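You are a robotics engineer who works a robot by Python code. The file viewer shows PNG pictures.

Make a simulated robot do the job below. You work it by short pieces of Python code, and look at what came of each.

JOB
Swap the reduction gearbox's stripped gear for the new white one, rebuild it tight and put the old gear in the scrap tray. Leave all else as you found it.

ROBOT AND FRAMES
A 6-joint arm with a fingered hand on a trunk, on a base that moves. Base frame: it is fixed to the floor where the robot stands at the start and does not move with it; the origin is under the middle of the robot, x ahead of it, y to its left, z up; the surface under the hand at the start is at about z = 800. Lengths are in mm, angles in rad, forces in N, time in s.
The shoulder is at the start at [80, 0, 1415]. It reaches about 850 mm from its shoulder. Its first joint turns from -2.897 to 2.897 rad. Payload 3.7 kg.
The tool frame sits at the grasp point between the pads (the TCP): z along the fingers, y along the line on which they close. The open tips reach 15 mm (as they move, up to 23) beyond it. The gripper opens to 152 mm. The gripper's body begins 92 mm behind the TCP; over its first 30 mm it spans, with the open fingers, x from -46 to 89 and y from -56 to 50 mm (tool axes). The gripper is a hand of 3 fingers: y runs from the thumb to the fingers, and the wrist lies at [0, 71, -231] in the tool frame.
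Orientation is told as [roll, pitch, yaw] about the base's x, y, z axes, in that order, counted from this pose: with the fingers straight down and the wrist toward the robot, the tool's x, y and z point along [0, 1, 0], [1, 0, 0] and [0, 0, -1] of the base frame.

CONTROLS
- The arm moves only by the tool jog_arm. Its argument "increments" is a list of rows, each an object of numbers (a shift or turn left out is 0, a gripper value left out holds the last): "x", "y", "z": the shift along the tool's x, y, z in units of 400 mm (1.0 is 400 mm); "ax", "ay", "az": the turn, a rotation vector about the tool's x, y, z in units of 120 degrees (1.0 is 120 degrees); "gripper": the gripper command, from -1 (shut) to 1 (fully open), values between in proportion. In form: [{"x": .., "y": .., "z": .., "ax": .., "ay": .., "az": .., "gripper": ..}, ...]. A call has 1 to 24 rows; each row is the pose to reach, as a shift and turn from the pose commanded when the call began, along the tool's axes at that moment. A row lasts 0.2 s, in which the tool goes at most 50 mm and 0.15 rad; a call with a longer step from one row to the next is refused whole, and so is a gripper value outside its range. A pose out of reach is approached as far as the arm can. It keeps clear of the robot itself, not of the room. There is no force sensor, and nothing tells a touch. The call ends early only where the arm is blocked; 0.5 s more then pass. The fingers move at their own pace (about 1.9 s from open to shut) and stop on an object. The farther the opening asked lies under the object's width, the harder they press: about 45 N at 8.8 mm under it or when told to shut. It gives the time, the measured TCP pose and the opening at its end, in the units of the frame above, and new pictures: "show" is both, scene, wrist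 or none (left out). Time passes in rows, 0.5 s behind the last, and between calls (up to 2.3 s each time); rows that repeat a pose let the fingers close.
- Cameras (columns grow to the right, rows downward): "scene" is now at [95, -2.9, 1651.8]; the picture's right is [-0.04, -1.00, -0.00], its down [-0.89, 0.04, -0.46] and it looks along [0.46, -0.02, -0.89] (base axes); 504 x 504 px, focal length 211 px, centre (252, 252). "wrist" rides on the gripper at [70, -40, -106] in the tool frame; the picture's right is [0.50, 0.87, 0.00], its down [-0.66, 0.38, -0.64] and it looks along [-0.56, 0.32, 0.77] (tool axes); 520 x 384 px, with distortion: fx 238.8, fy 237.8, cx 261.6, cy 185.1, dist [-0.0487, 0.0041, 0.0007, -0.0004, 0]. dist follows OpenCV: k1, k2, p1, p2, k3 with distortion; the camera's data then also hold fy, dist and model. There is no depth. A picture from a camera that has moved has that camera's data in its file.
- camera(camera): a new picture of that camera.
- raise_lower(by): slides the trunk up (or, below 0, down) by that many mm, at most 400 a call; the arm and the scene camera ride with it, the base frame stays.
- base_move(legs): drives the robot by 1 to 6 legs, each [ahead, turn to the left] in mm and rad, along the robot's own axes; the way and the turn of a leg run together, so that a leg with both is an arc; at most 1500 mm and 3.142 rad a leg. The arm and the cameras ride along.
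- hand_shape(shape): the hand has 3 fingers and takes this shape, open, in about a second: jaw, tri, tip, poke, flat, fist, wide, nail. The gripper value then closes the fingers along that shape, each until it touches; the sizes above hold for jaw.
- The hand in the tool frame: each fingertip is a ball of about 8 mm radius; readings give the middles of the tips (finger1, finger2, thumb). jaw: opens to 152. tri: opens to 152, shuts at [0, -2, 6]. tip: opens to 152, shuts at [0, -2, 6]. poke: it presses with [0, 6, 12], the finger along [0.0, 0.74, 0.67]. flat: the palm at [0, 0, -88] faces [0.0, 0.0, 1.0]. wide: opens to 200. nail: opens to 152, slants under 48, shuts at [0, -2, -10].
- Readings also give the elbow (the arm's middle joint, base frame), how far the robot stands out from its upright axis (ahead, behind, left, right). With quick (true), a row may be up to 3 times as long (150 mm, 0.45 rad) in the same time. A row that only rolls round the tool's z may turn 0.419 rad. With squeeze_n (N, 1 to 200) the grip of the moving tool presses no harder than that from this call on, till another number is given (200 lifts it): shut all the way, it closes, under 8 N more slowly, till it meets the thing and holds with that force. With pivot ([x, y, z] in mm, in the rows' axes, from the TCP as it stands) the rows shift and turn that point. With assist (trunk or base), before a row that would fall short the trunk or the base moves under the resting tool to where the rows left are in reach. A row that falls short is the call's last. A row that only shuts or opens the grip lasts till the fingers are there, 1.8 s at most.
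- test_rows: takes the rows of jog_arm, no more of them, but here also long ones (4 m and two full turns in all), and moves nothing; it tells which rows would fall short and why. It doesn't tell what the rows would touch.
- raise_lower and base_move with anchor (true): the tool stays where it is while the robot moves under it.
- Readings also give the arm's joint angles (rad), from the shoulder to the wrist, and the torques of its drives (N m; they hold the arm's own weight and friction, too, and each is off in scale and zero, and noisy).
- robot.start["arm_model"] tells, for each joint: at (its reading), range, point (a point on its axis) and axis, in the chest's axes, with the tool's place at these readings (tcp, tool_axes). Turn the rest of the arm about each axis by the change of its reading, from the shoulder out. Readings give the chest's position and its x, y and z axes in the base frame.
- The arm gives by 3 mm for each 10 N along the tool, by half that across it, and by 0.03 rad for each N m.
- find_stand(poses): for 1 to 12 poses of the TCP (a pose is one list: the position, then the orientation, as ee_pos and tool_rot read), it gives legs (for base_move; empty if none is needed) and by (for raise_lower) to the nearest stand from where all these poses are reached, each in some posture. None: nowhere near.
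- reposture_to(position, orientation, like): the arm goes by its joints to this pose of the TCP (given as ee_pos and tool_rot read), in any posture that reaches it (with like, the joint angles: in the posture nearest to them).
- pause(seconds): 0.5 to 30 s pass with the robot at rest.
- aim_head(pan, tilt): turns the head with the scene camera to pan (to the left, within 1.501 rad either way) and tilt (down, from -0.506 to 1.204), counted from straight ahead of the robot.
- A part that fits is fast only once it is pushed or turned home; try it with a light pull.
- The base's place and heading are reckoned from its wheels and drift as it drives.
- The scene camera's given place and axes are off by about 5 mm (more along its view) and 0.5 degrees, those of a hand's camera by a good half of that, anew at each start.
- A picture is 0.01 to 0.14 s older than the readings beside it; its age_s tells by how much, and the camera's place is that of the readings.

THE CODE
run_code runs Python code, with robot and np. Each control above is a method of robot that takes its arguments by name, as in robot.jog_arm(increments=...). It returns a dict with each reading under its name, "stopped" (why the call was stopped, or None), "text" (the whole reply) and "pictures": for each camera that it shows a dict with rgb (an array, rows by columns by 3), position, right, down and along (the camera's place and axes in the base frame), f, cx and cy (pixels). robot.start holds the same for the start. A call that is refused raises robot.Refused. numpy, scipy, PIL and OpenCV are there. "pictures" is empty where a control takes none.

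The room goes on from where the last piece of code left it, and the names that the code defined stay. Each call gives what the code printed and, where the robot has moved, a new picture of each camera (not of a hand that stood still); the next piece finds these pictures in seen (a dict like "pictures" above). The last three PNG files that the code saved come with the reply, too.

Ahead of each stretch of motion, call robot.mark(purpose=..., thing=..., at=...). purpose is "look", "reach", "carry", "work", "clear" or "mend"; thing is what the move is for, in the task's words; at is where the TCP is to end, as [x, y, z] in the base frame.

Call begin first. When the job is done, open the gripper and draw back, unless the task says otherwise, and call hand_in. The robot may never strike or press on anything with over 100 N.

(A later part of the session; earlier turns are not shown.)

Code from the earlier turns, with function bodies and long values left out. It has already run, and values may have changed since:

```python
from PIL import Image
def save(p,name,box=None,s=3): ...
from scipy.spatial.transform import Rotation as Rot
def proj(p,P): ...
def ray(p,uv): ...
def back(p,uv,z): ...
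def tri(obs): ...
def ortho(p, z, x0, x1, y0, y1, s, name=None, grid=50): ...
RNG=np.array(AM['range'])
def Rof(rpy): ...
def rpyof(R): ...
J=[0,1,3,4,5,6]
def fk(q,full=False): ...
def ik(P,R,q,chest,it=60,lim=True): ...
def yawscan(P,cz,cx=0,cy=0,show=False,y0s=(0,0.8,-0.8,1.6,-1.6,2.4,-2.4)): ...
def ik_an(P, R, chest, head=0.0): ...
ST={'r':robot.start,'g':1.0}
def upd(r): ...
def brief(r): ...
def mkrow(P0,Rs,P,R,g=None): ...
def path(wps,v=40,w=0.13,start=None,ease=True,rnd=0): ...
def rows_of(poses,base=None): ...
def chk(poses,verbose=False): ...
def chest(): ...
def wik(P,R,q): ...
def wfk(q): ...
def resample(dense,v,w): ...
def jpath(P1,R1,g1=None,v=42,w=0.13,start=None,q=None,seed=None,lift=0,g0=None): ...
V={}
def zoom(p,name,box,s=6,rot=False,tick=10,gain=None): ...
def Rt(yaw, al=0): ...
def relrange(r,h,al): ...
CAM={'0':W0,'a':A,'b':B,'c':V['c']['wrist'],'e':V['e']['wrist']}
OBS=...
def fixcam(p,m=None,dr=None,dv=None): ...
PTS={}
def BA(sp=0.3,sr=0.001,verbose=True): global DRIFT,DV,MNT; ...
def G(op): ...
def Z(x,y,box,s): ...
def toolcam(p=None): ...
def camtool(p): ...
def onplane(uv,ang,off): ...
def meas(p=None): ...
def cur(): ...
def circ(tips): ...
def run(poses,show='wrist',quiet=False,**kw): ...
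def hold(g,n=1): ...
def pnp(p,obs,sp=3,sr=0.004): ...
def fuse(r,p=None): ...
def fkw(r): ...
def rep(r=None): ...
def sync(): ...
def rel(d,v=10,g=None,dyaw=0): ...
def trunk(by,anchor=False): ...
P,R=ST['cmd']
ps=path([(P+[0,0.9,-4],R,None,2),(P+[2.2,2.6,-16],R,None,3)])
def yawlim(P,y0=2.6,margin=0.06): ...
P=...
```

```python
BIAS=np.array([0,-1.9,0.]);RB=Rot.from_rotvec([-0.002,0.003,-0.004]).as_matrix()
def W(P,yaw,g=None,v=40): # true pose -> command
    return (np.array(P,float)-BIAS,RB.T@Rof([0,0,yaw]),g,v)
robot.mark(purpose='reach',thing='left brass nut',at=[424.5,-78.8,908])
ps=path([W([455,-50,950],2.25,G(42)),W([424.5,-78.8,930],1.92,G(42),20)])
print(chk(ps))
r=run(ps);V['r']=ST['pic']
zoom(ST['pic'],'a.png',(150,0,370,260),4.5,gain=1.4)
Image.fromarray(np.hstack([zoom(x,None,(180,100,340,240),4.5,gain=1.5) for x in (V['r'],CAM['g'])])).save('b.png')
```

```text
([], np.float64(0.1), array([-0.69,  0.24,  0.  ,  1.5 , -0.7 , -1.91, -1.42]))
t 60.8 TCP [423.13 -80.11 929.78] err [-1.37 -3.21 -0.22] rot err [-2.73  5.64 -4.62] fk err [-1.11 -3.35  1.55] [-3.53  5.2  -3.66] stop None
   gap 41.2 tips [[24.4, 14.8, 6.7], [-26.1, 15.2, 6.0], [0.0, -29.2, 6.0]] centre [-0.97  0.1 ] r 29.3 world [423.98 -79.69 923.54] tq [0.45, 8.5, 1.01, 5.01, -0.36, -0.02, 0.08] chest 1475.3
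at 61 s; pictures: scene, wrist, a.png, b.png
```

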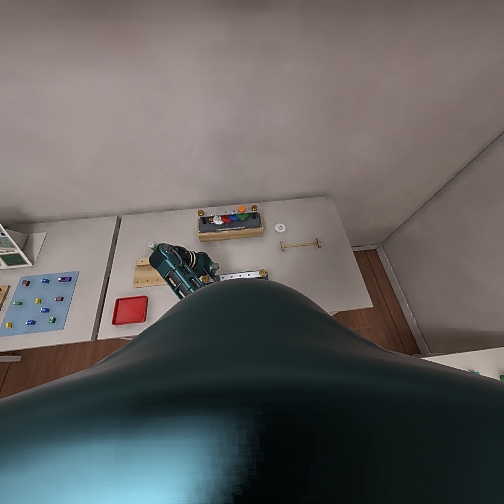

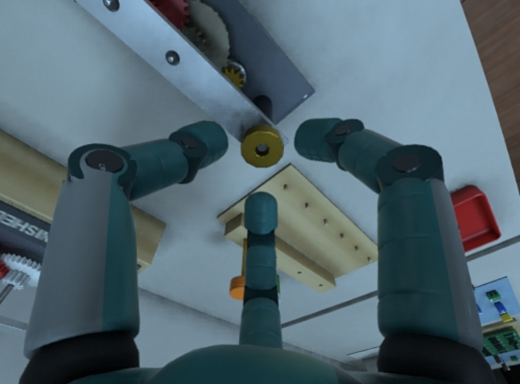

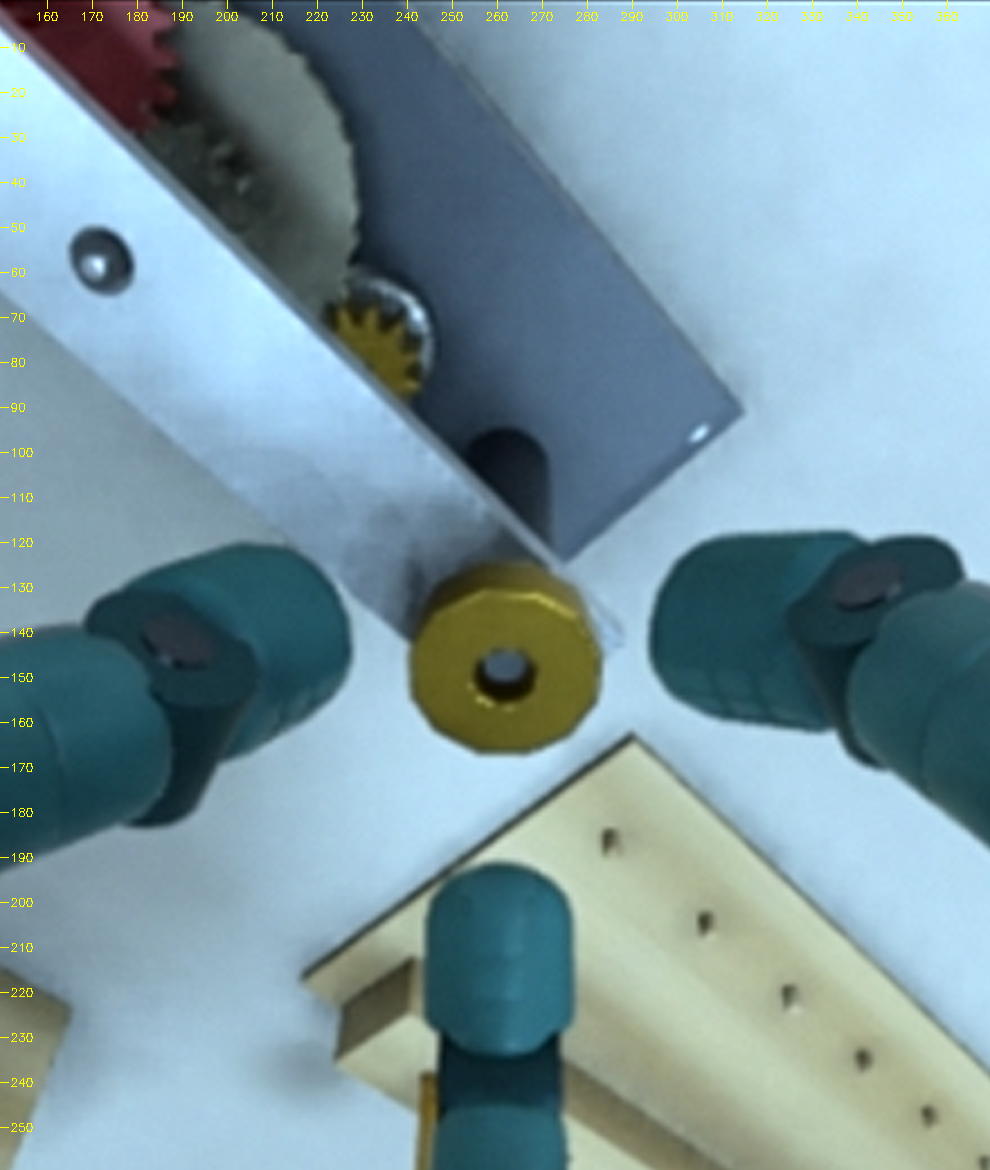

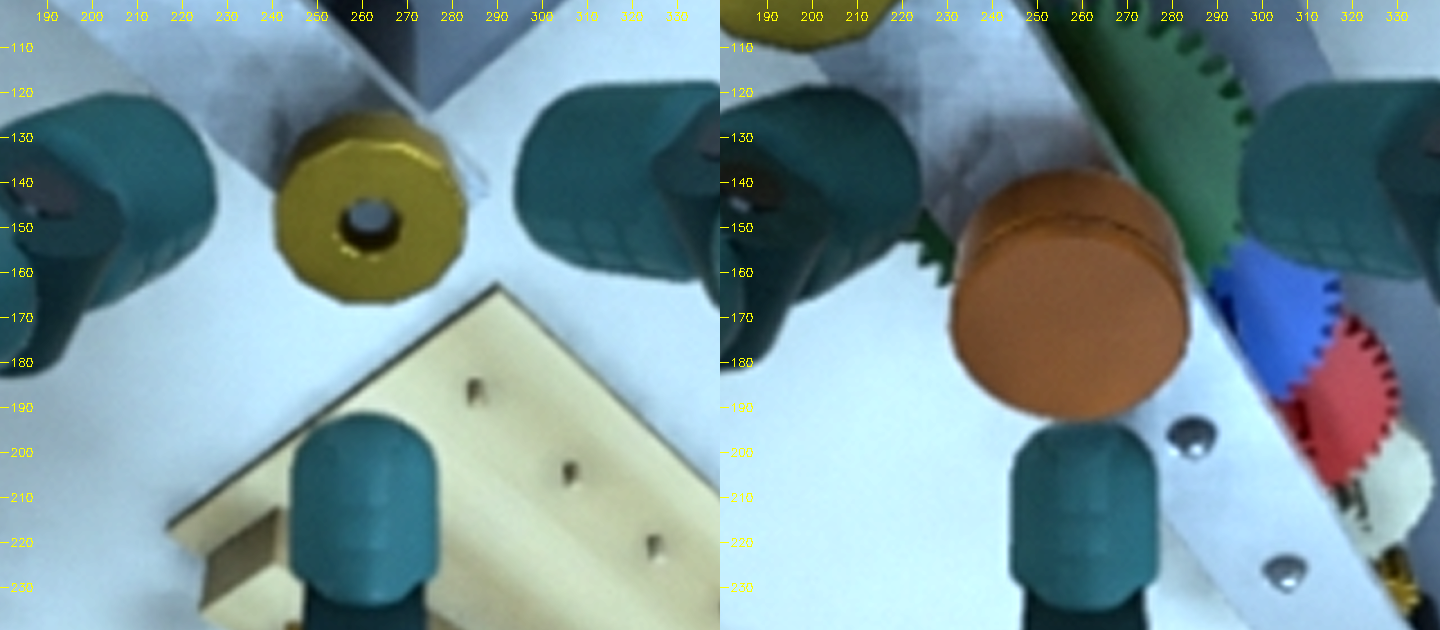

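```python
b=(150,0);s=4.5
CAM['r']=V['r'];OBS['r']={n:Z(*p,b,s) for n,p in dict(nutL=(505,671),s1=(101,261),peg1=(610,841),plL=(71,1016)).items()}
BA(0.7,0.0015,False)
for n in('nutL','nutR','s1','s2','s3','s4','knob'):print(n,PTS[n])
print(camtool(fixcam(V['r'],m=np.zeros(6),dv=DV['r']))[0])
```

```text
mount [1.23 1.38 4.93] [-0.27 -2.5  -0.01] sd [0.81 1.4  1.59] [1.87 2.14 2.02] drift [ 4.8  -1.24 -6.03] cost 34.0
  view r {'plL': [0.3, -1.4]}
nutL [424.11 -77.6  903.52]
nutR [ 439.1  -310.82  901.6 ]
s1 [ 428.79 -147.51  890.79]
s2 [ 430.98 -183.49  890.79]
s3 [ 433.11 -219.43  890.91]
s4 [ 435.16 -255.55  890.91]
knob [ 435.67 -255.27  903.57]
[423.63 -80.05 929.59]
at 61 s; pictures: none, as the robot has not moved
```

```python
NL=np.array([424.1,-77.6]);NR=np.array([439.1,-310.8])
BIAS=np.array([-0.6,-2.8,0.])
ps=path([W([*NL,914],1.86,G(42),10),W([*NL,906],1.85,G(42),4)])
r=run(ps);V['s']=ST['pic']
r=run(hold(-1),squeeze_n=30);V['t']=ST['pic']
robot.mark(purpose='work',thing='left brass nut, unscrewing',at=[*NL,906])
ps=path([W([*NL,906.5],3.42,-1)],w=0.2);print(chk(ps))
r=run(ps);V['u']=ST['pic']
Image.fromarray(np.hstack([zoom(V[k],None,(205,100,315,215),4.5,gain=1.5) for k in 'stu'])).save('a.png')
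```

```text
t 62.1 TCP [425.1  -77.08 906.68] err [ 0.4  -2.28  0.68] rot err [-2.82  4.93  2.4 ] fk err [-1.23 -2.22  0.19] [-3.72  6.18  3.91] stop None
   gap 41.2 tips [[24.4, 14.8, 6.7], [-26.1, 15.2, 6.0], [0.0, -29.2, 6.0]] centre [-0.97  0.1 ] r 29.3 world [425.99 -76.71 900.45] tq [0.65, 8.72, 1.12, 4.76, -0.38, -0.06, 0.06] chest 1475.2
t 63.5 TCP [425.19 -76.34 905.23] err [ 0.49 -1.54 -0.77] rot err [-3.65  4.86  2.99] fk err [-0.17 -1.52 -0.41] [-2.43  3.68  3.62] stop None
   gap 21.5 tips [[16.2, 9.4, 5.3], [-16.1, 8.7, 5.9], [-0.2, -18.0, 6.4]] centre [0.24 0.35] r 18.4 world [424.86 -76.08 899.37] tq [-0.47, 8.59, 1.15, 5.51, -0.16, -0.69, -0.14] chest 1474.4
([], np.float64(0.26), array([-0.57, -0.02,  0.  ,  1.74, -0.21, -1.05, -2.82]))
t 65.5 TCP [425.99 -75.35 905.67] err [ 1.29 -0.55 -0.83] rot err [-3.95  0.4  -3.51] fk err [-0.18 -1.56 -1.01] [-3.39 -1.08 -4.41] stop None
   gap 21.5 tips [[16.2, 9.4, 5.3], [-16.5, 8.7, 4.8], [0.2, -18.3, 5.5]] centre [0.04 0.26] r 18.6 world [425.76 -75.47 900.47] tq [0.74, 5.63, 0.99, 6.27, -0.44, 0.13, -0.16] chest 1474.4
at 65 s; pictures: scene, wrist, a.png
```

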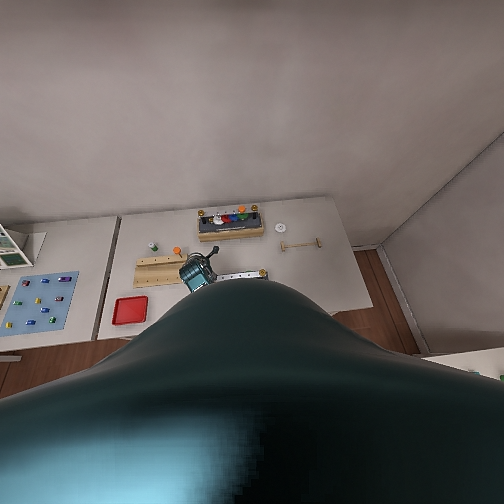

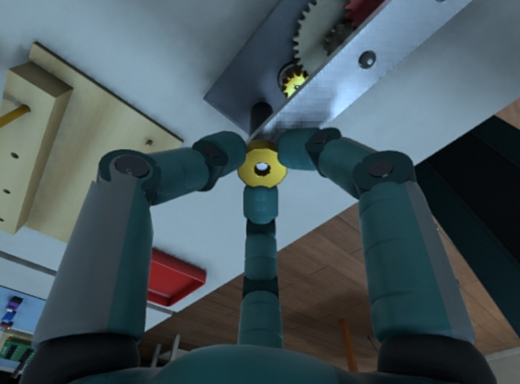

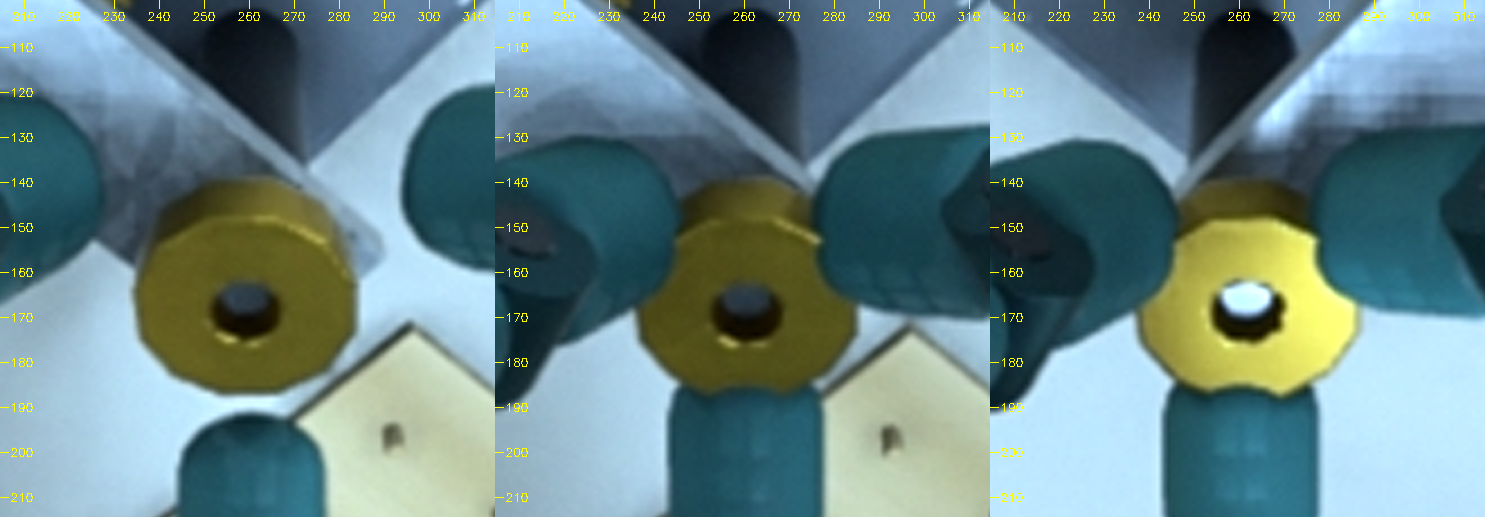

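```python
def roll(C,z0,z1,y0,y1,g,w):
    n=int(np.ceil(abs(y1-y0)/w));out=[]
    for i in range(1,n+1):
        s=i/n;p=W([*C,z0+(z1-z0)*s],y0+(y1-y0)*s);out.append((p[0],p[1],g))
    return out
def nutang(p,C,z,show=None):
    # orientation (mod 30 deg, world) of the 12-gon from its silhouette
    im=ortho(p,z,C[0]-20,C[0]+20,C[1]-20,C[1]+20,10,None,0)
    return im
GO=G(37)
r=run(hold(GO));V['v0']=ST['pic']
r=run(roll(NL,906.5,906,3.42,1.76,GO,0.34));V['v1']=ST['pic']
ps=hold(-1)+roll(NL,906,906.5,1.76,3.45,-1,0.22)
r=run(ps);V['v2']=ST['pic']
r=run(hold(GO));V['v3']=ST['pic']
Image.fromarray(np.vstack([np.hstack([zoom(V[k],None,(220,120,300,200),5,gain=1.3) for k in ('s','v0','v1','v3')]),np.hstack([nutang(fixcam(V[k]),NL,903) for k in ('s','v0','v1','v3')])])).save('a.png')
```

```text
t 67.1 TCP [424.51 -77.57 906.98] err [-0.19 -2.77  0.48] rot err [-2.   -1.2  -4.89] fk err [-0.36 -2.41  0.06] [-3.6  -1.58 -3.48] stop None
   gap 36.6 tips [[23.3, 13.0, 5.4], [-23.7, 13.5, 7.0], [-0.1, -26.8, 5.9]] centre [-0.34  0.12] r 26.9 world [424.33 -77.27 900.88] tq [0.51, 6.09, 1.42, 5.79, -0.08, 0.52, 0.08] chest 1474.7
t 68.7 TCP [425.11 -77.74 905.48] err [ 0.41 -2.94 -0.52] rot err [-7.3   1.1  -3.62] fk err [-0.41 -3.5  -0.17] [-6.61  2.68 -4.85] stop None
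   gap 36.6 tips [[23.3, 13.0, 5.4], [-23.7, 13.5, 7.0], [-0.1, -26.8, 5.9]] centre [-0.34  0.12] r 26.9 world [425.43 -77.59 899.38] tq [0.03, 9.11, 0.75, 4.24, -0.44, -0.24, 0.09] chest 1474.6
t 71.8 TCP [426.1  -75.86 905.91] err [ 1.4  -1.06 -0.59] rot err [-0.12  2.9  -1.99] fk err [ 0.5  -2.37 -0.18] [-1.4   2.4  -1.52] stop None
   gap 20.8 tips [[16.5, 9.1, 6.3], [-15.6, 8.7, 4.8], [0.1, -16.7, 6.1]] centre [0.55 1.13] r 17.8 world [425.19 -76.71 900.17] tq [-0.48, 4.07, 1.13, 5.85, 0.16, -0.17, 0.18] chest 1474.9
t 72.9 TCP [424.35 -77.36 906.29] err [-0.35 -2.56 -0.21] rot err [-1.84  5.43 -3.32] fk err [-1.48 -1.84 -0.11] [-1.36  5.95 -3.29] stop None
   gap 39.3 tips [[22.1, 13.5, 5.8], [-22.7, 12.9, 6.2], [0.5, -26.7, 6.4]] centre [-0.12 -0.47] r 26.2 world [424.75 -77.1  900.16] tq [0.35, 6.11, 0.97, 5.63, -0.12, 0.57, 0.02] chest 1475.0
at 73 s; pictures: scene, wrist, a.png
```

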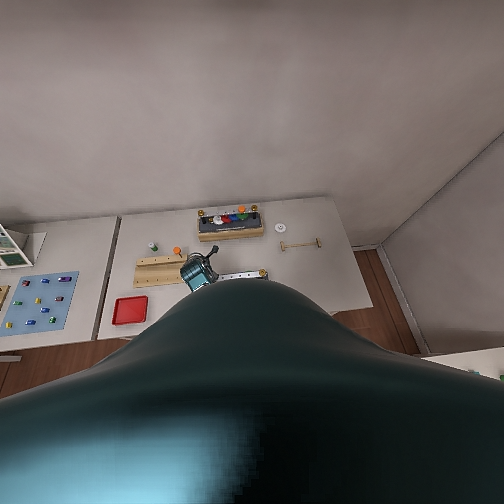

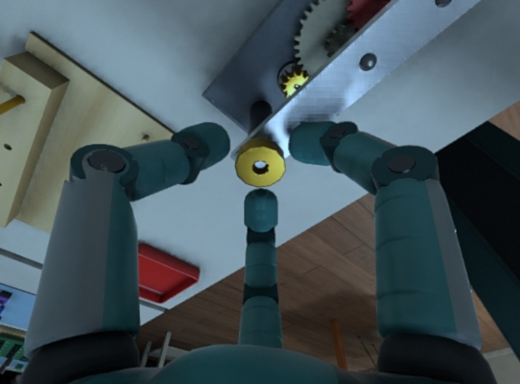

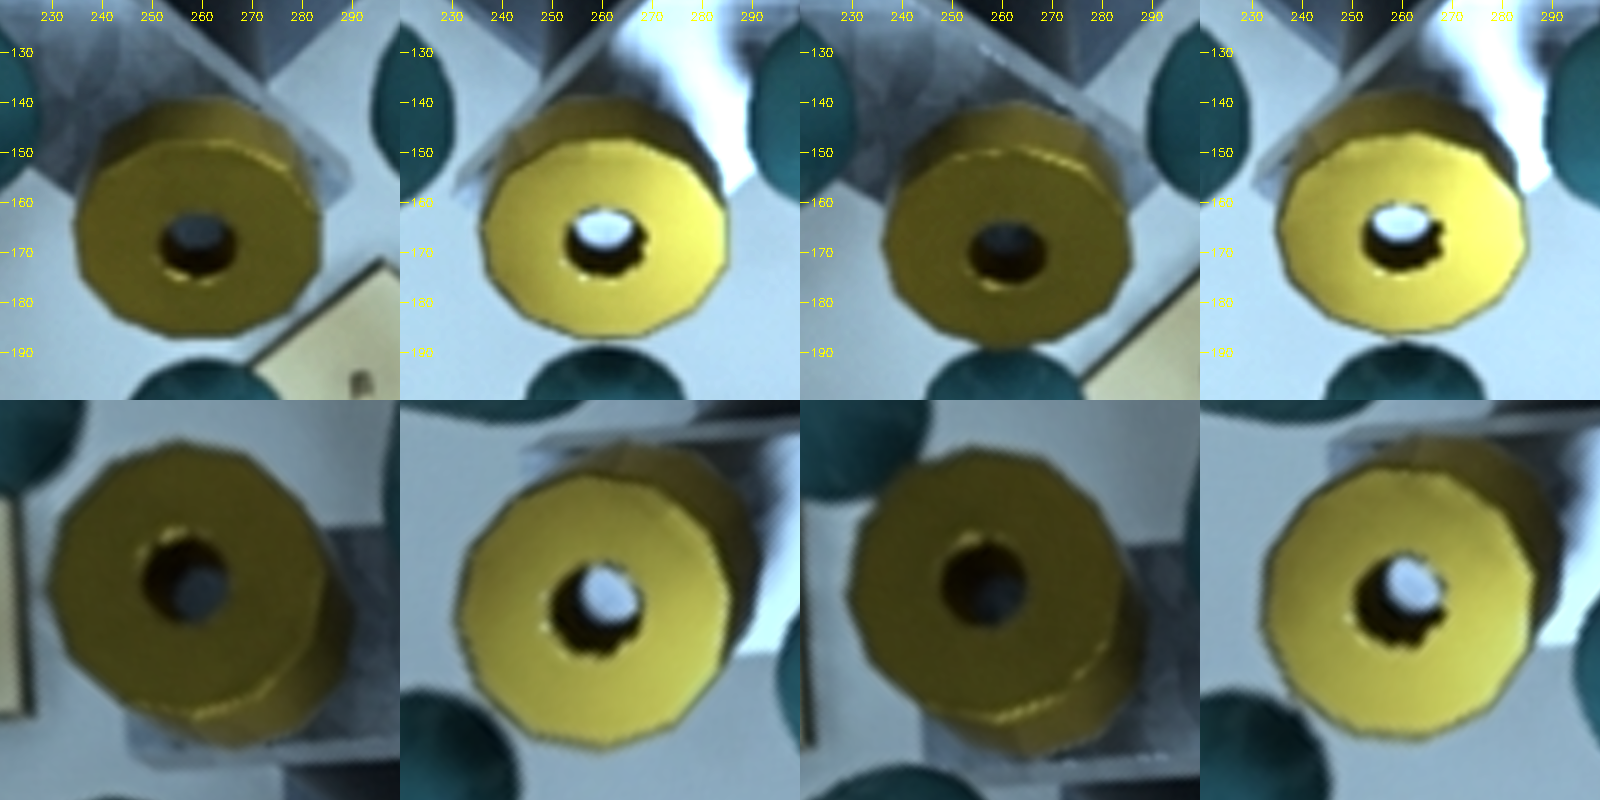

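```python
NUT={'L':dict(C=NL,y0=1.76,y1=3.45,z=906.5,turn=1.57+1.69,pics=[]),'R':dict(C=NR,y0=1.17,y1=2.79,z=906,turn=0,pics=[])}
def unscrew(k,rise=0.5,pull=0.0,first=False):
    N=NUT[k];C=N['C'];ps=[]
    if ST['g']<GO-0.01: ps+=hold(GO)
    if not first: ps+=roll(C,N['z'],N['z'],N['y1'],N['y0'],GO,0.34)
    P,R=(ps[-1][0],ps[-1][1]) if ps else ST['cmd']
    ps+=[(P,R,-1)]+roll(C,N['z'],N['z']+rise+pull,N['y0'],N['y1'],-1,0.22)
    r=run(ps);N['z']+=rise;N['turn']+=N['y1']-N['y0'];N['pics'].append(ST['pic']);print('   turns',round(N['turn']/6.283,2));return r
NUT['L']['pics']=[V['u'],V['v2']]
unscrew('L');unscrew('L')
def strip(pics,box=(225,90,300,200),s=5,name='a.png',gain=1.2):
    Image.fromarray(np.hstack([zoom(p,None,box,s,gain=gain) for p in pics])).save(name)
strip(NUT['L']['pics'])
```

```text
t 76.9 TCP [425.92 -74.95 904.91] err [ 1.22 -0.15 -2.09] rot err [-2.59  2.51 -1.51] fk err [ 0.01 -1.16 -0.45] [-2.71  0.47 -1.35] stop None
   gap 22.0 tips [[15.7, 9.1, 5.7], [-14.9, 9.0, 4.7], [0.3, -17.6, 4.5]] centre [0.43 0.12] r 17.7 world [425.94 -75.4  899.95] tq [0.4, 4.9, 1.17, 6.01, -0.27, 0.16, -0.11] chest 1474.5
   turns 0.79
t 82.4 TCP [426.15 -78.28 906.52] err [ 1.45 -3.48 -0.98] rot err [-3.15  2.27  3.08] fk err [ 0.74 -2.68 -1.37] [-3.19  1.5   3.7 ] stop None
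   gap 23.9 tips [[14.5, 8.7, 5.2], [-17.3, 10.0, 4.9], [-0.1, -17.7, 5.0]] centre [-1.76  0.46] r 18.2 world [425.17 -76.75 901.48] tq [-0.92, 6.59, 1.1, 7.11, 0.91, 0.91, 0.34] chest 1473.9
   turns 1.06
at 82 s; pictures: scene, wrist, a.png
```

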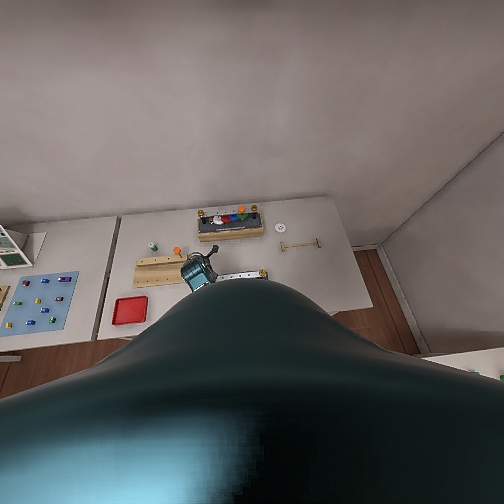

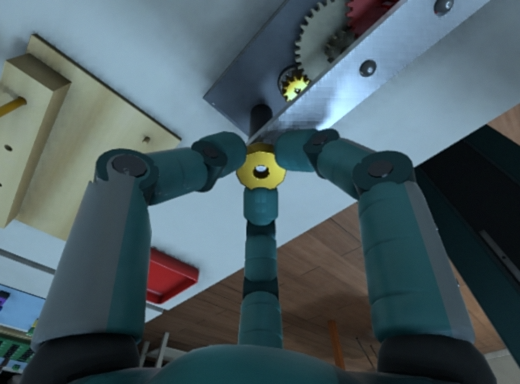

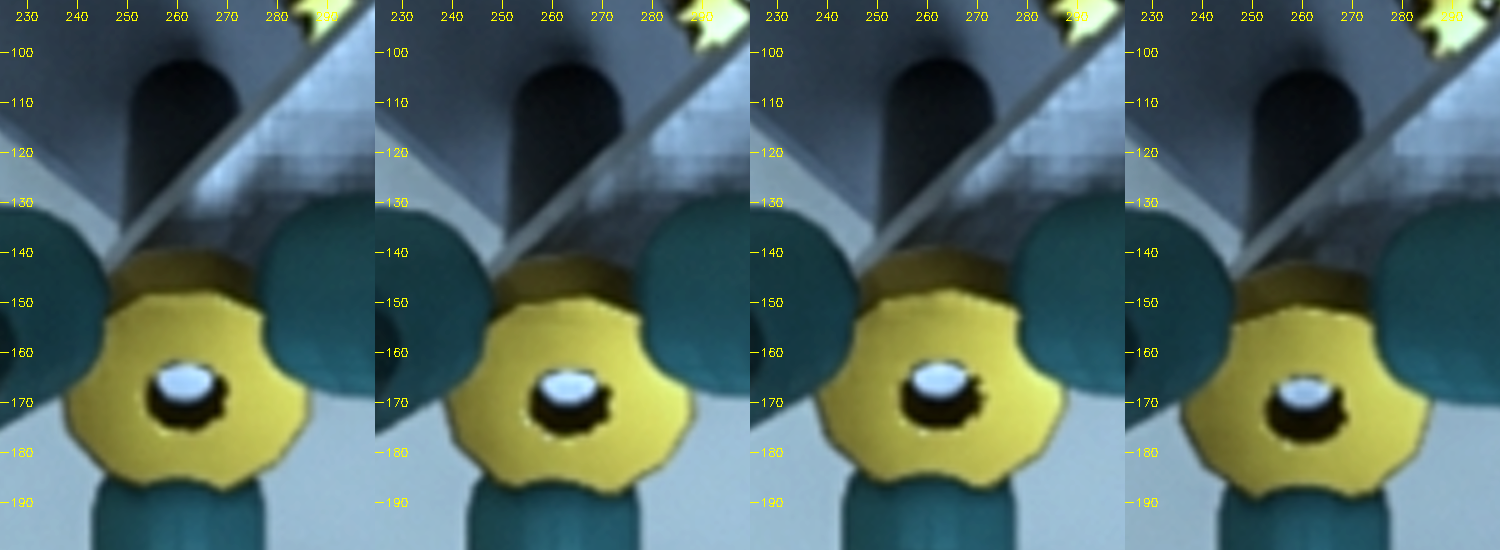

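```python
NL[:]=[425.1,-76.4]
for i in range(3): unscrew('L',0.45)
strip(NUT['L']['pics'][-4:])
```

```text
t 87.7 TCP [425.14 -76.02 907.88] err [-0.56 -2.42 -0.07] rot err [-6.22  3.2  -3.51] fk err [-1.3  -2.9  -0.52] [-6.57  2.5  -2.47] stop None
   gap 25.5 tips [[15.7, 9.2, 4.9], [-14.6, 9.6, 5.0], [-0.5, -19.1, 5.5]] centre [ 0.41 -0.84] r 18.3 world [426.06 -76.19 902.75] tq [0.43, 8.36, 1.27, 7.67, 0.08, 1.82, 0.17] chest 1475.3
   turns 1.33
t 92.8 TCP [424.04 -74.53 907.45] err [-1.66 -0.93 -0.95] rot err [-4.7   1.73  0.01] fk err [-2.55 -1.75 -1.83] [-4.35  1.18  0.36] stop None
   gap 23.9 tips [[17.2, 10.4, 5.6], [-14.0, 8.3, 5.1], [0.1, -18.3, 5.0]] centre [ 2.24 -0.13] r 18.3 world [424.86 -76.64 902.22] tq [1.95, 6.7, 1.16, 6.93, -0.89, 1.05, -0.27] chest 1474.4
   turns 1.59
t 98.3 TCP [423.06 -75.54 907.57] err [-2.64 -1.94 -1.28] rot err [-6.11  6.18 -2.58] fk err [-1.93 -2.77 -1.7 ] [-5.79  5.24 -3.06] stop None
   gap 24.1 tips [[17.2, 10.4, 5.6], [-14.0, 8.3, 5.1], [0.1, -18.3, 5.0]] centre [ 2.24 -0.13] r 18.3 world [423.85 -77.65 902.34] tq [2.21, 7.04, 1.16, 6.68, -0.87, 0.94, -0.29] chest 1474.4
   turns 1.86
at 98 s; pictures: scene, wrist, a.png
```

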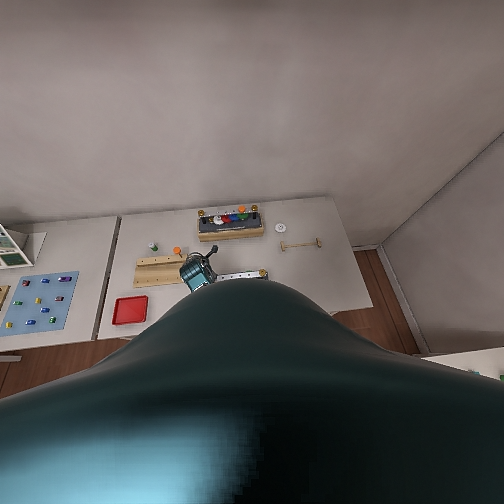

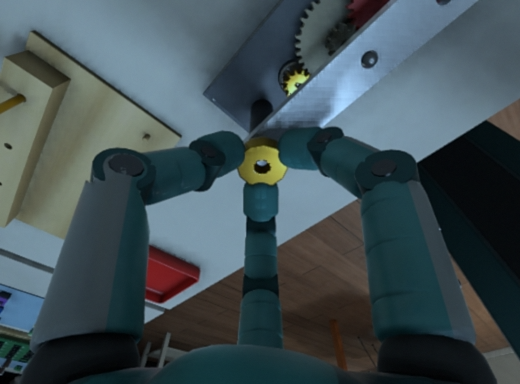

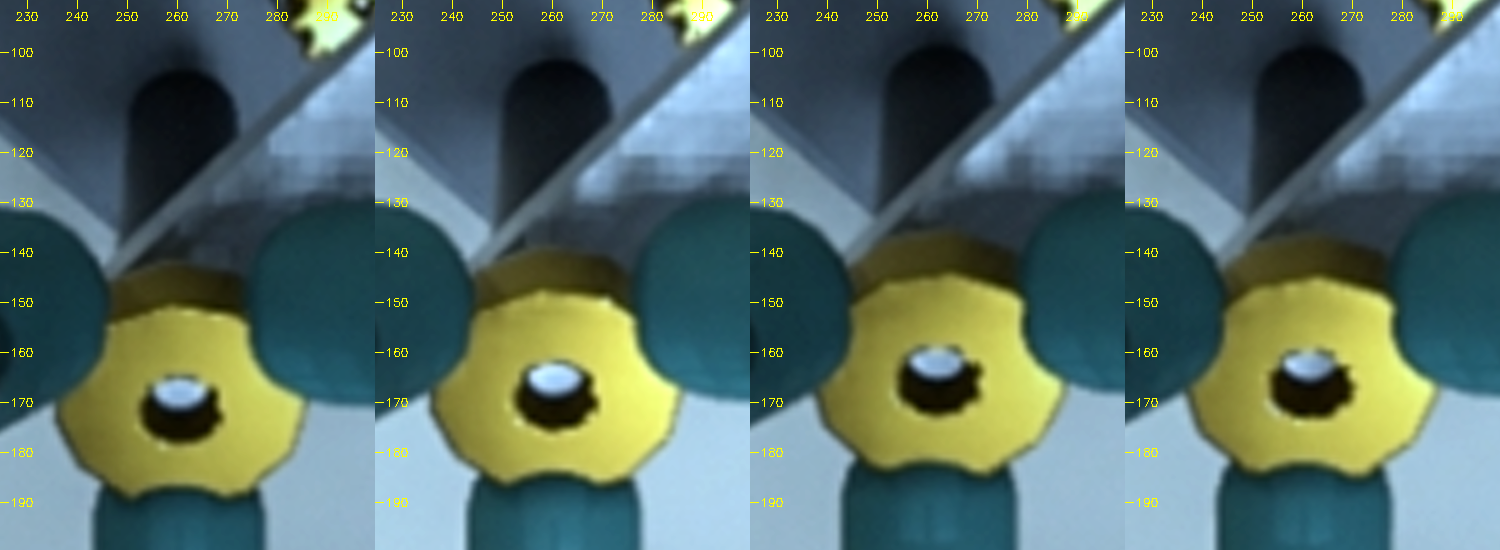

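```python
def band(p,dbg=False):
    a=p['rgb'].astype(float);sub=a[152:186,248:276];lum=sub.sum(2)
    dark=(lum<0.45*np.median(lum));ys,xs=np.nonzero(dark)
    u=int(round(xs.mean()))+248
    pr=a[152:186,u-1:u+2].mean(1);L=pr[:,1]
    i=int(np.argmin(np.where(np.arange(len(L))>=int(ys.mean())-2,L,999)[:int(ys.max())+1]))
    lo=L[i];up=L[max(0,i-8):i].max();dn=L[i:i+8].max()
    j=i
    while L[j]<(lo+up)/2:j-=1
    e0=j+(L[j]-(lo+up)/2)/(L[j]-L[j+1]);j=i
    while L[j]<(lo+dn)/2:j+=1
    e1=j-(L[j]-(lo+dn)/2)/(L[j]-L[j-1])
    return u,round(e0+152,2),round(e1+152,2),round(e1-e0,2)
for p in [V['t']]+NUT['L']['pics']:
    try: print(band(p))
    except Exception as e: print(e)
```

```text
(261, np.float64(168.86), np.float64(175.22), np.float64(6.36))
(262, np.float64(169.36), np.float64(175.48), np.float64(6.12))
(262, np.float64(169.96), np.float64(176.7), np.float64(6.73))
(262, np.float64(168.51), np.float64(175.28), np.float64(6.76))
(261, np.float64(170.85), np.float64(178.11), np.float64(7.26))
(260, np.float64(168.08), np.float64(175.59), np.float64(7.51))
(261, np.float64(164.83), np.float64(172.51), np.float64(7.68))
(261, np.float64(165.22), np.float64(173.09), np.float64(7.87))
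at 98 s; pictures: none, as the robot has not moved
```

```python
def band2(p):
    try: return float(band(p)[3])
    except Exception: return 99.
GO=G(35)
last=band2(NUT['L']['pics'][-1])
for i in range(5):
    unscrew('L',0.27,0.5);bb=band2(ST['pic']);print('   band',bb)
    if bb-last>0.8:break
    last=bb
strip(NUT['L']['pics'][-4:])
```

```text
t 103.3 TCP [424.53 -74.05 908.26] err [-1.17 -0.45 -1.36] rot err [-5.38  4.18 -3.17] fk err [-1.96 -1.73 -1.28] [-3.44  3.94 -2.95] stop None
   gap 25.2 tips [[17.3, 10.3, 5.3], [-14.0, 8.3, 5.1], [0.5, -18.8, 4.2]] centre [ 2.27 -0.42] r 18.5 world [425.62 -76.1  903.4 ] tq [1.31, 6.22, 0.93, 6.36, -0.97, 0.89, -0.25] chest 1474.4
   turns 2.13
   band 3.33
t 108.6 TCP [424.15 -76.32 909.86] err [-1.55 -2.72 -0.03] rot err [-6.9   0.27 -2.01] fk err [-1.18 -2.97 -1.61] [-5.96  0.61 -2.62] stop None
   gap 27.6 tips [[14.9, 9.0, 5.7], [-14.8, 7.3, 4.8], [-0.1, -19.4, 3.7]] centre [ 0.61 -1.61] r 17.8 world [425.88 -76.44 905.14] tq [0.92, 9.83, 1.19, 7.7, -0.73, 1.93, -0.15] chest 1474.2
   turns 2.4
   band 8.49
at 109 s; pictures: scene, wrist, a.png
```

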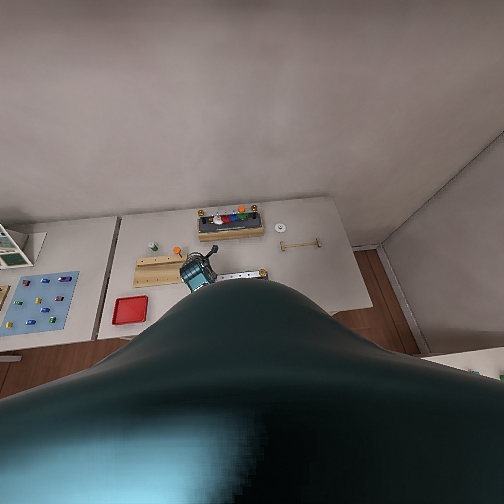

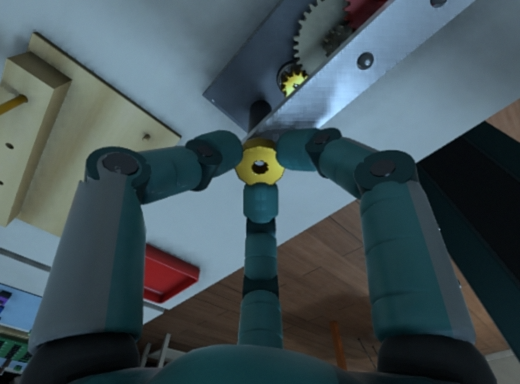

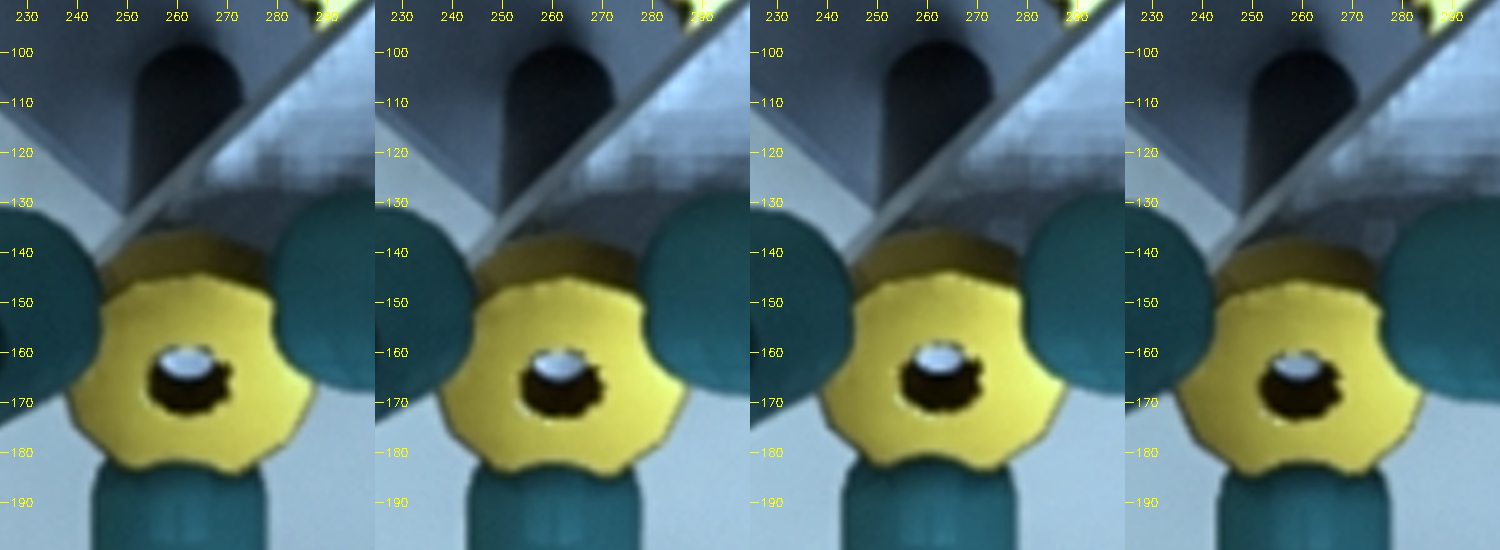

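```python
from scipy import ndimage as ndi
def holearea(p):
    a=p['rgb'].astype(float)[150:186,244:280];L=a[...,:2].mean(2)
    yel=(a[...,0]-a[...,2]>25)&(L>np.percentile(L,50))
    ref=np.median(L[yel]) if yel.any() else np.median(L)
    d=L<0.4*ref;lab,n=ndi.label(d)
    best=max(range(1,n+1),key=lambda i:(lab[8:28,10:26]==i).sum())
    m=ndi.binary_dilation(lab==best,iterations=1);lo=np.percentile(L[lab==best],20)
    return round(float(np.clip((0.7*ref-L[m])/(0.7*ref-lo),0,1).sum()),1)
print([holearea(p) for p in NUT['L']['pics']])
NUT['L']['z']-=1.2;NL[:]=[425.3,-76.4]
last=holearea(NUT['L']['pics'][-1])
for i in range(5):
    unscrew('L',0.27,0.3);bb=holearea(ST['pic']);print('   hole',bb,band2(ST['pic']))
    if bb-last>12:break
    last=bb
strip(NUT['L']['pics'][-4:])
```

```text
[87.5, 91.8, 96.0, 101.0, 104.0, 110.0, 113.4, 114.7, 121.2]
t 113.1 TCP [423.22 -73.87 907.5 ] err [-2.68 -0.27 -1.26] rot err [-5.93  7.86  1.46] fk err [-2.19 -1.45 -0.87] [-5.05  6.22  1.35] stop None
   gap 27.6 tips [[18.3, 9.4, 4.8], [-13.5, 7.1, 5.1], [-0.2, -18.5, 3.8]] centre [ 3.04 -0.56] r 18.2 world [424.67 -76.6  902.94] tq [2.4, 6.85, 1.06, 7.02, -1.21, 1.01, -0.39] chest 1474.6
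   turns 2.67
   hole 132.6 8.88
t 117.6 TCP [421.34 -77.22 907.62] err [-4.56 -3.62 -1.41] rot err [-7.76  8.45 -0.69] fk err [-3.79 -3.51 -1.6 ] [-10.3    6.81   2.06] stop None
   gap 28.9 tips [[14.4, 8.1, 4.4], [-14.0, 8.3, 4.1], [0.0, -20.4, 4.2]] centre [ 0.12 -2.57] r 17.8 world [423.8  -76.57 903.37] tq [1.19, 10.61, 1.15, 7.91, -0.52, 2.41, -0.01] chest 1474.7
   turns 2.94
   hole 142.1 11.37
t 122.3 TCP [425.08 -76.73 908.38] err [-0.82 -3.13 -0.92] rot err [-6.73  4.36  0.01] fk err [-0.7  -2.92 -0.36] [-9.64  4.21  1.15] stop None
   gap 29.3 tips [[15.4, 9.0, 4.8], [-16.2, 8.9, 3.4], [0.2, -17.8, 3.9]] centre [-0.37  0.24] r 18.0 world [424.74 -76.47 904.35] tq [0.13, 9.78, 0.8, 7.65, 0.34, 1.77, 0.25] chest 1474.5
   turns 3.21
   hole 140.2 12.08
t 126.6 TCP [422.88 -74.28 908.99] err [-3.02 -0.68 -0.58] rot err [-4.05  5.77  0.62] fk err [-2.23 -1.97 -1.31] [-3.53  5.17  1.2 ] stop None
   gap 27.4 tips [[17.5, 9.8, 4.9], [-14.9, 8.2, 5.3], [0.2, -18.2, 3.3]] centre [1.73 0.2 ] r 18.5 world [423.22 -76.   904.49] tq [2.65, 7.45, 1.08, 6.2, -1.48, 0.97, -0.51] chest 1474.4
   turns 3.48
   hole 143.4 9.53
t 131.1 TCP [421.38 -76.93 908.41] err [-4.52 -3.33 -1.43] rot err [-3.91  9.75 -4.77] fk err [-3.58 -2.87 -0.91] [-3.57  7.67 -3.83] stop None
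   gap 26.7 tips [[14.8, 8.4, 5.7], [-12.8, 8.0, 4.6], [0.3, -19.7, 5.1]] centre [ 1.15 -2.35] r 17.4 world [423.93 -77.33 903.26] tq [1.74, 8.32, 1.21, 7.28, -0.95, 1.7, -0.17] chest 1474.8
   turns 3.75
   hole 157.5 10.79
at 131 s; pictures: scene, wrist, a.png
```

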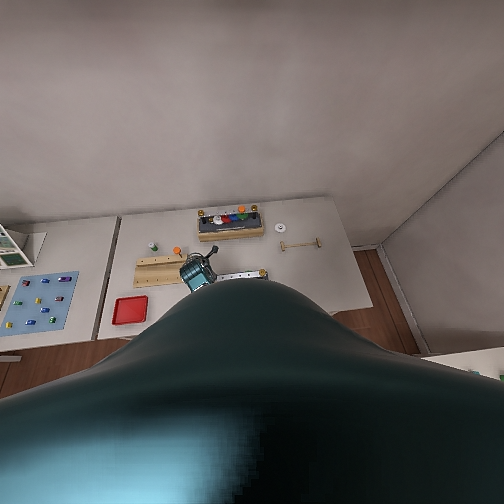

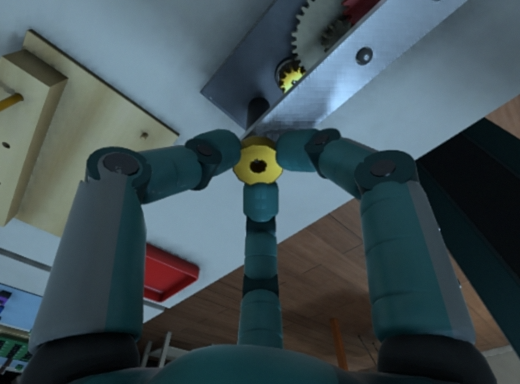

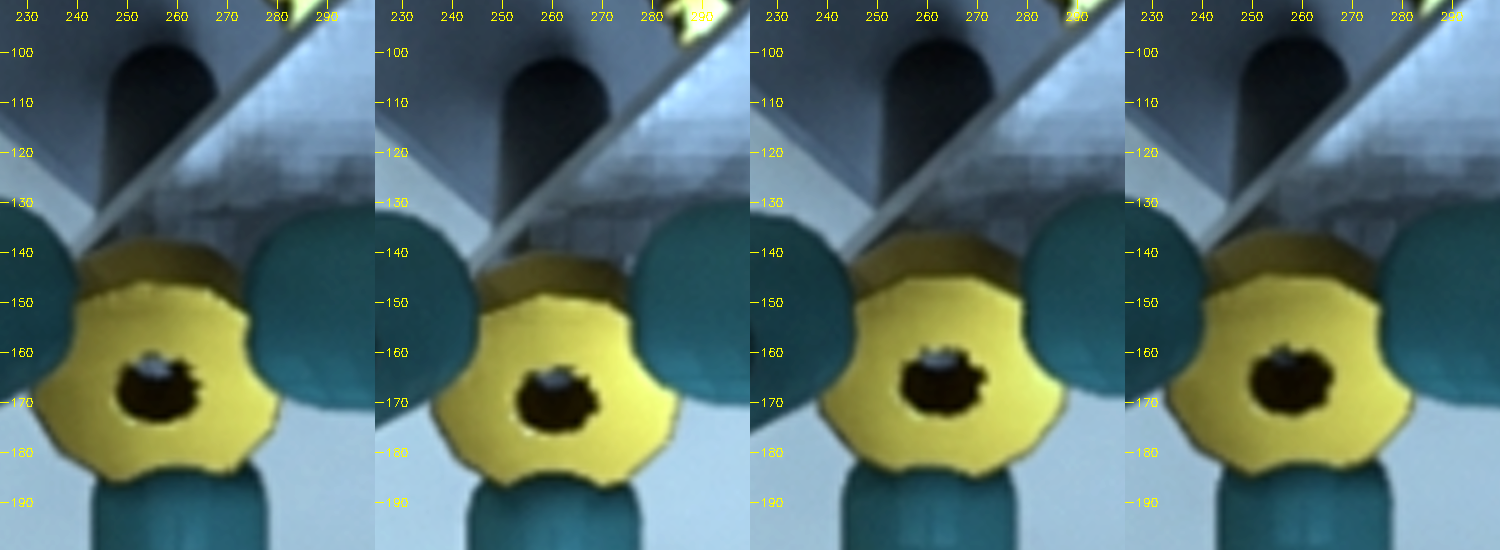

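```python
GN=G(19)
def unscrew(k,rise=0.27,pull=0.3,first=False,gn=None):
    N=NUT[k];C=N['C'];ps=[];gn=GN if gn is None else gn
    if ST['g']<GO-0.01: ps+=hold(GO)
    if not first: ps+=roll(C,N['z'],N['z'],N['y1'],N['y0'],GO,0.34)
    P,R=(ps[-1][0],ps[-1][1]) if ps else ST['cmd']
    ps+=[(P,R,gn)]+roll(C,N['z'],N['z']+rise+pull,N['y0'],N['y1'],gn,0.22)
    r=run(ps,squeeze_n=200);N['z']+=rise;N['turn']+=N['y1']-N['y0'];N['pics'].append(ST['pic']);print('   turns',round(N['turn']/6.283,2));return r
NL[:]=[424.6,-76.5]
for i in range(2): unscrew('L');print(holearea(ST['pic']))
strip(NUT['L']['pics'][-4:])
```

```text
t 135.6 TCP [423.88 -77.19 908.54] err [-1.32 -3.49 -1.57] rot err [-8.53 -1.01  1.04] fk err [-1.83 -3.73 -1.3 ] [-10.1   -1.22   2.12] stop None
   gap 26.0 tips [[15.7, 8.7, 3.3], [-14.4, 8.1, 4.2], [0.1, -19.4, 4.9]] centre [ 0.85 -1.43] r 18.0 world [425.52 -77.58 904.41] tq [0.66, 9.99, 1.06, 8.92, -0.18, 2.19, 0.05] chest 1474.8
   turns 4.02
155.8
t 140.5 TCP [423.43 -75.84 908.14] err [-1.77 -2.14 -2.24] rot err [-0.58 -0.2   1.55] fk err [-1.62 -2.08 -0.89] [-0.17 -0.35  3.68] stop None
   gap 25.3 tips [[15.8, 8.5, 4.6], [-14.5, 8.8, 5.0], [0.4, -18.3, 4.4]] centre [ 0.56 -0.57] r 17.7 world [424.16 -76.19 903.48] tq [1.14, 8.47, 0.86, 7.26, -0.24, 1.75, 0.05] chest 1474.8
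   turns 4.28
151.7
at 140 s; pictures: scene, wrist, a.png
```

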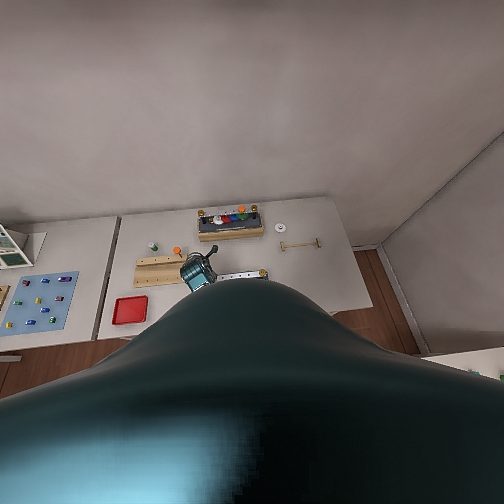

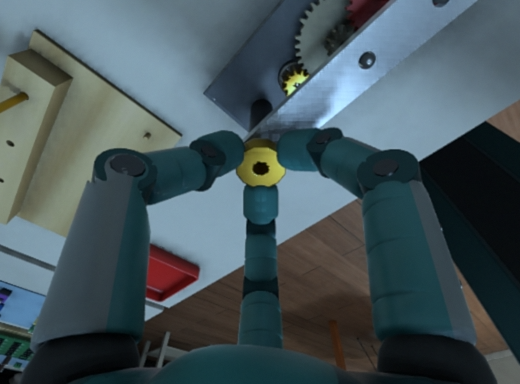

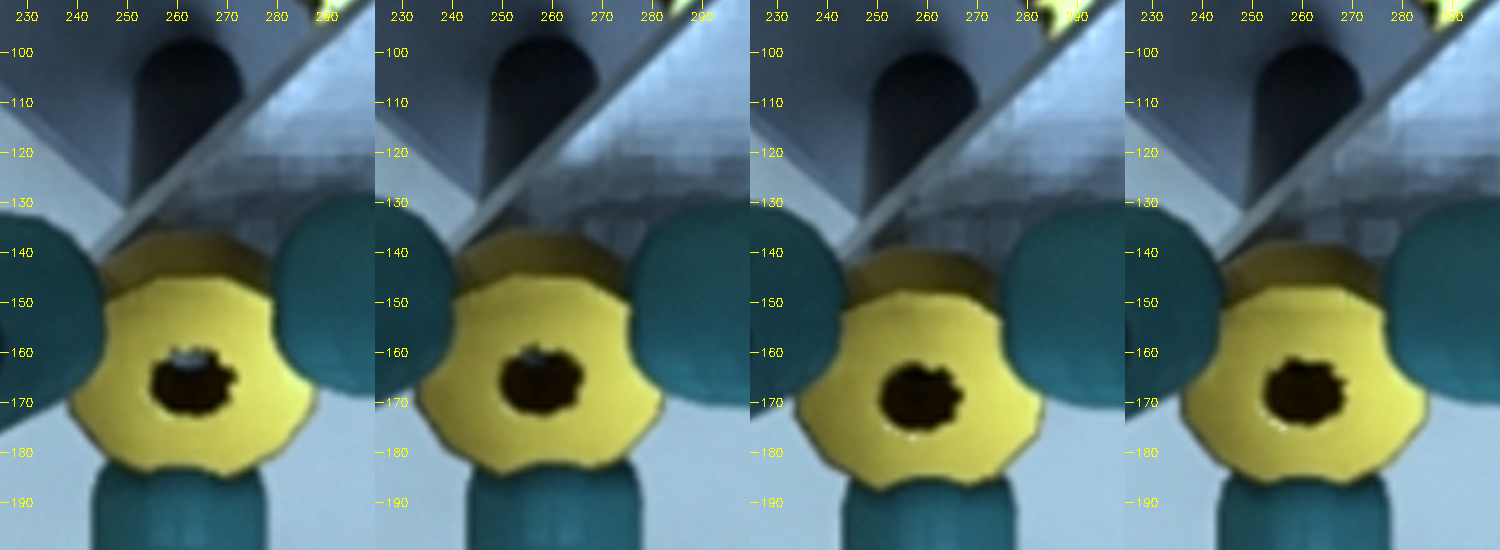

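```python
def free(r,ref=(5.7,-0.1,0.55)):
    t=r['joint torques'];return abs(t[3]-ref[0])<0.8 and abs(t[4]-ref[1])<0.3 and abs(t[5]-ref[2])<0.35
for i in range(6):
    r=unscrew('L')
    if free(r):print('FREE?');break
strip(NUT['L']['pics'][-4:])
```

```text
t 145.6 TCP [424.51 -74.9  911.27] err [-0.69 -1.2   0.62] rot err [-3.52  5.75  1.64] fk err [-0.51 -1.69 -0.45] [-3.63  3.53  3.14] stop None
   gap 25.7 tips [[16.4, 9.4, 5.9], [-15.0, 9.1, 3.9], [0.2, -18.2, 3.8]] centre [0.79 0.01] r 18.2 world [424.73 -75.66 906.74] tq [0.75, 5.68, 0.99, 5.98, 0.0, 0.56, 0.11] chest 1473.8
   turns 4.55
FREE?
at 146 s; pictures: scene, wrist, a.png
```

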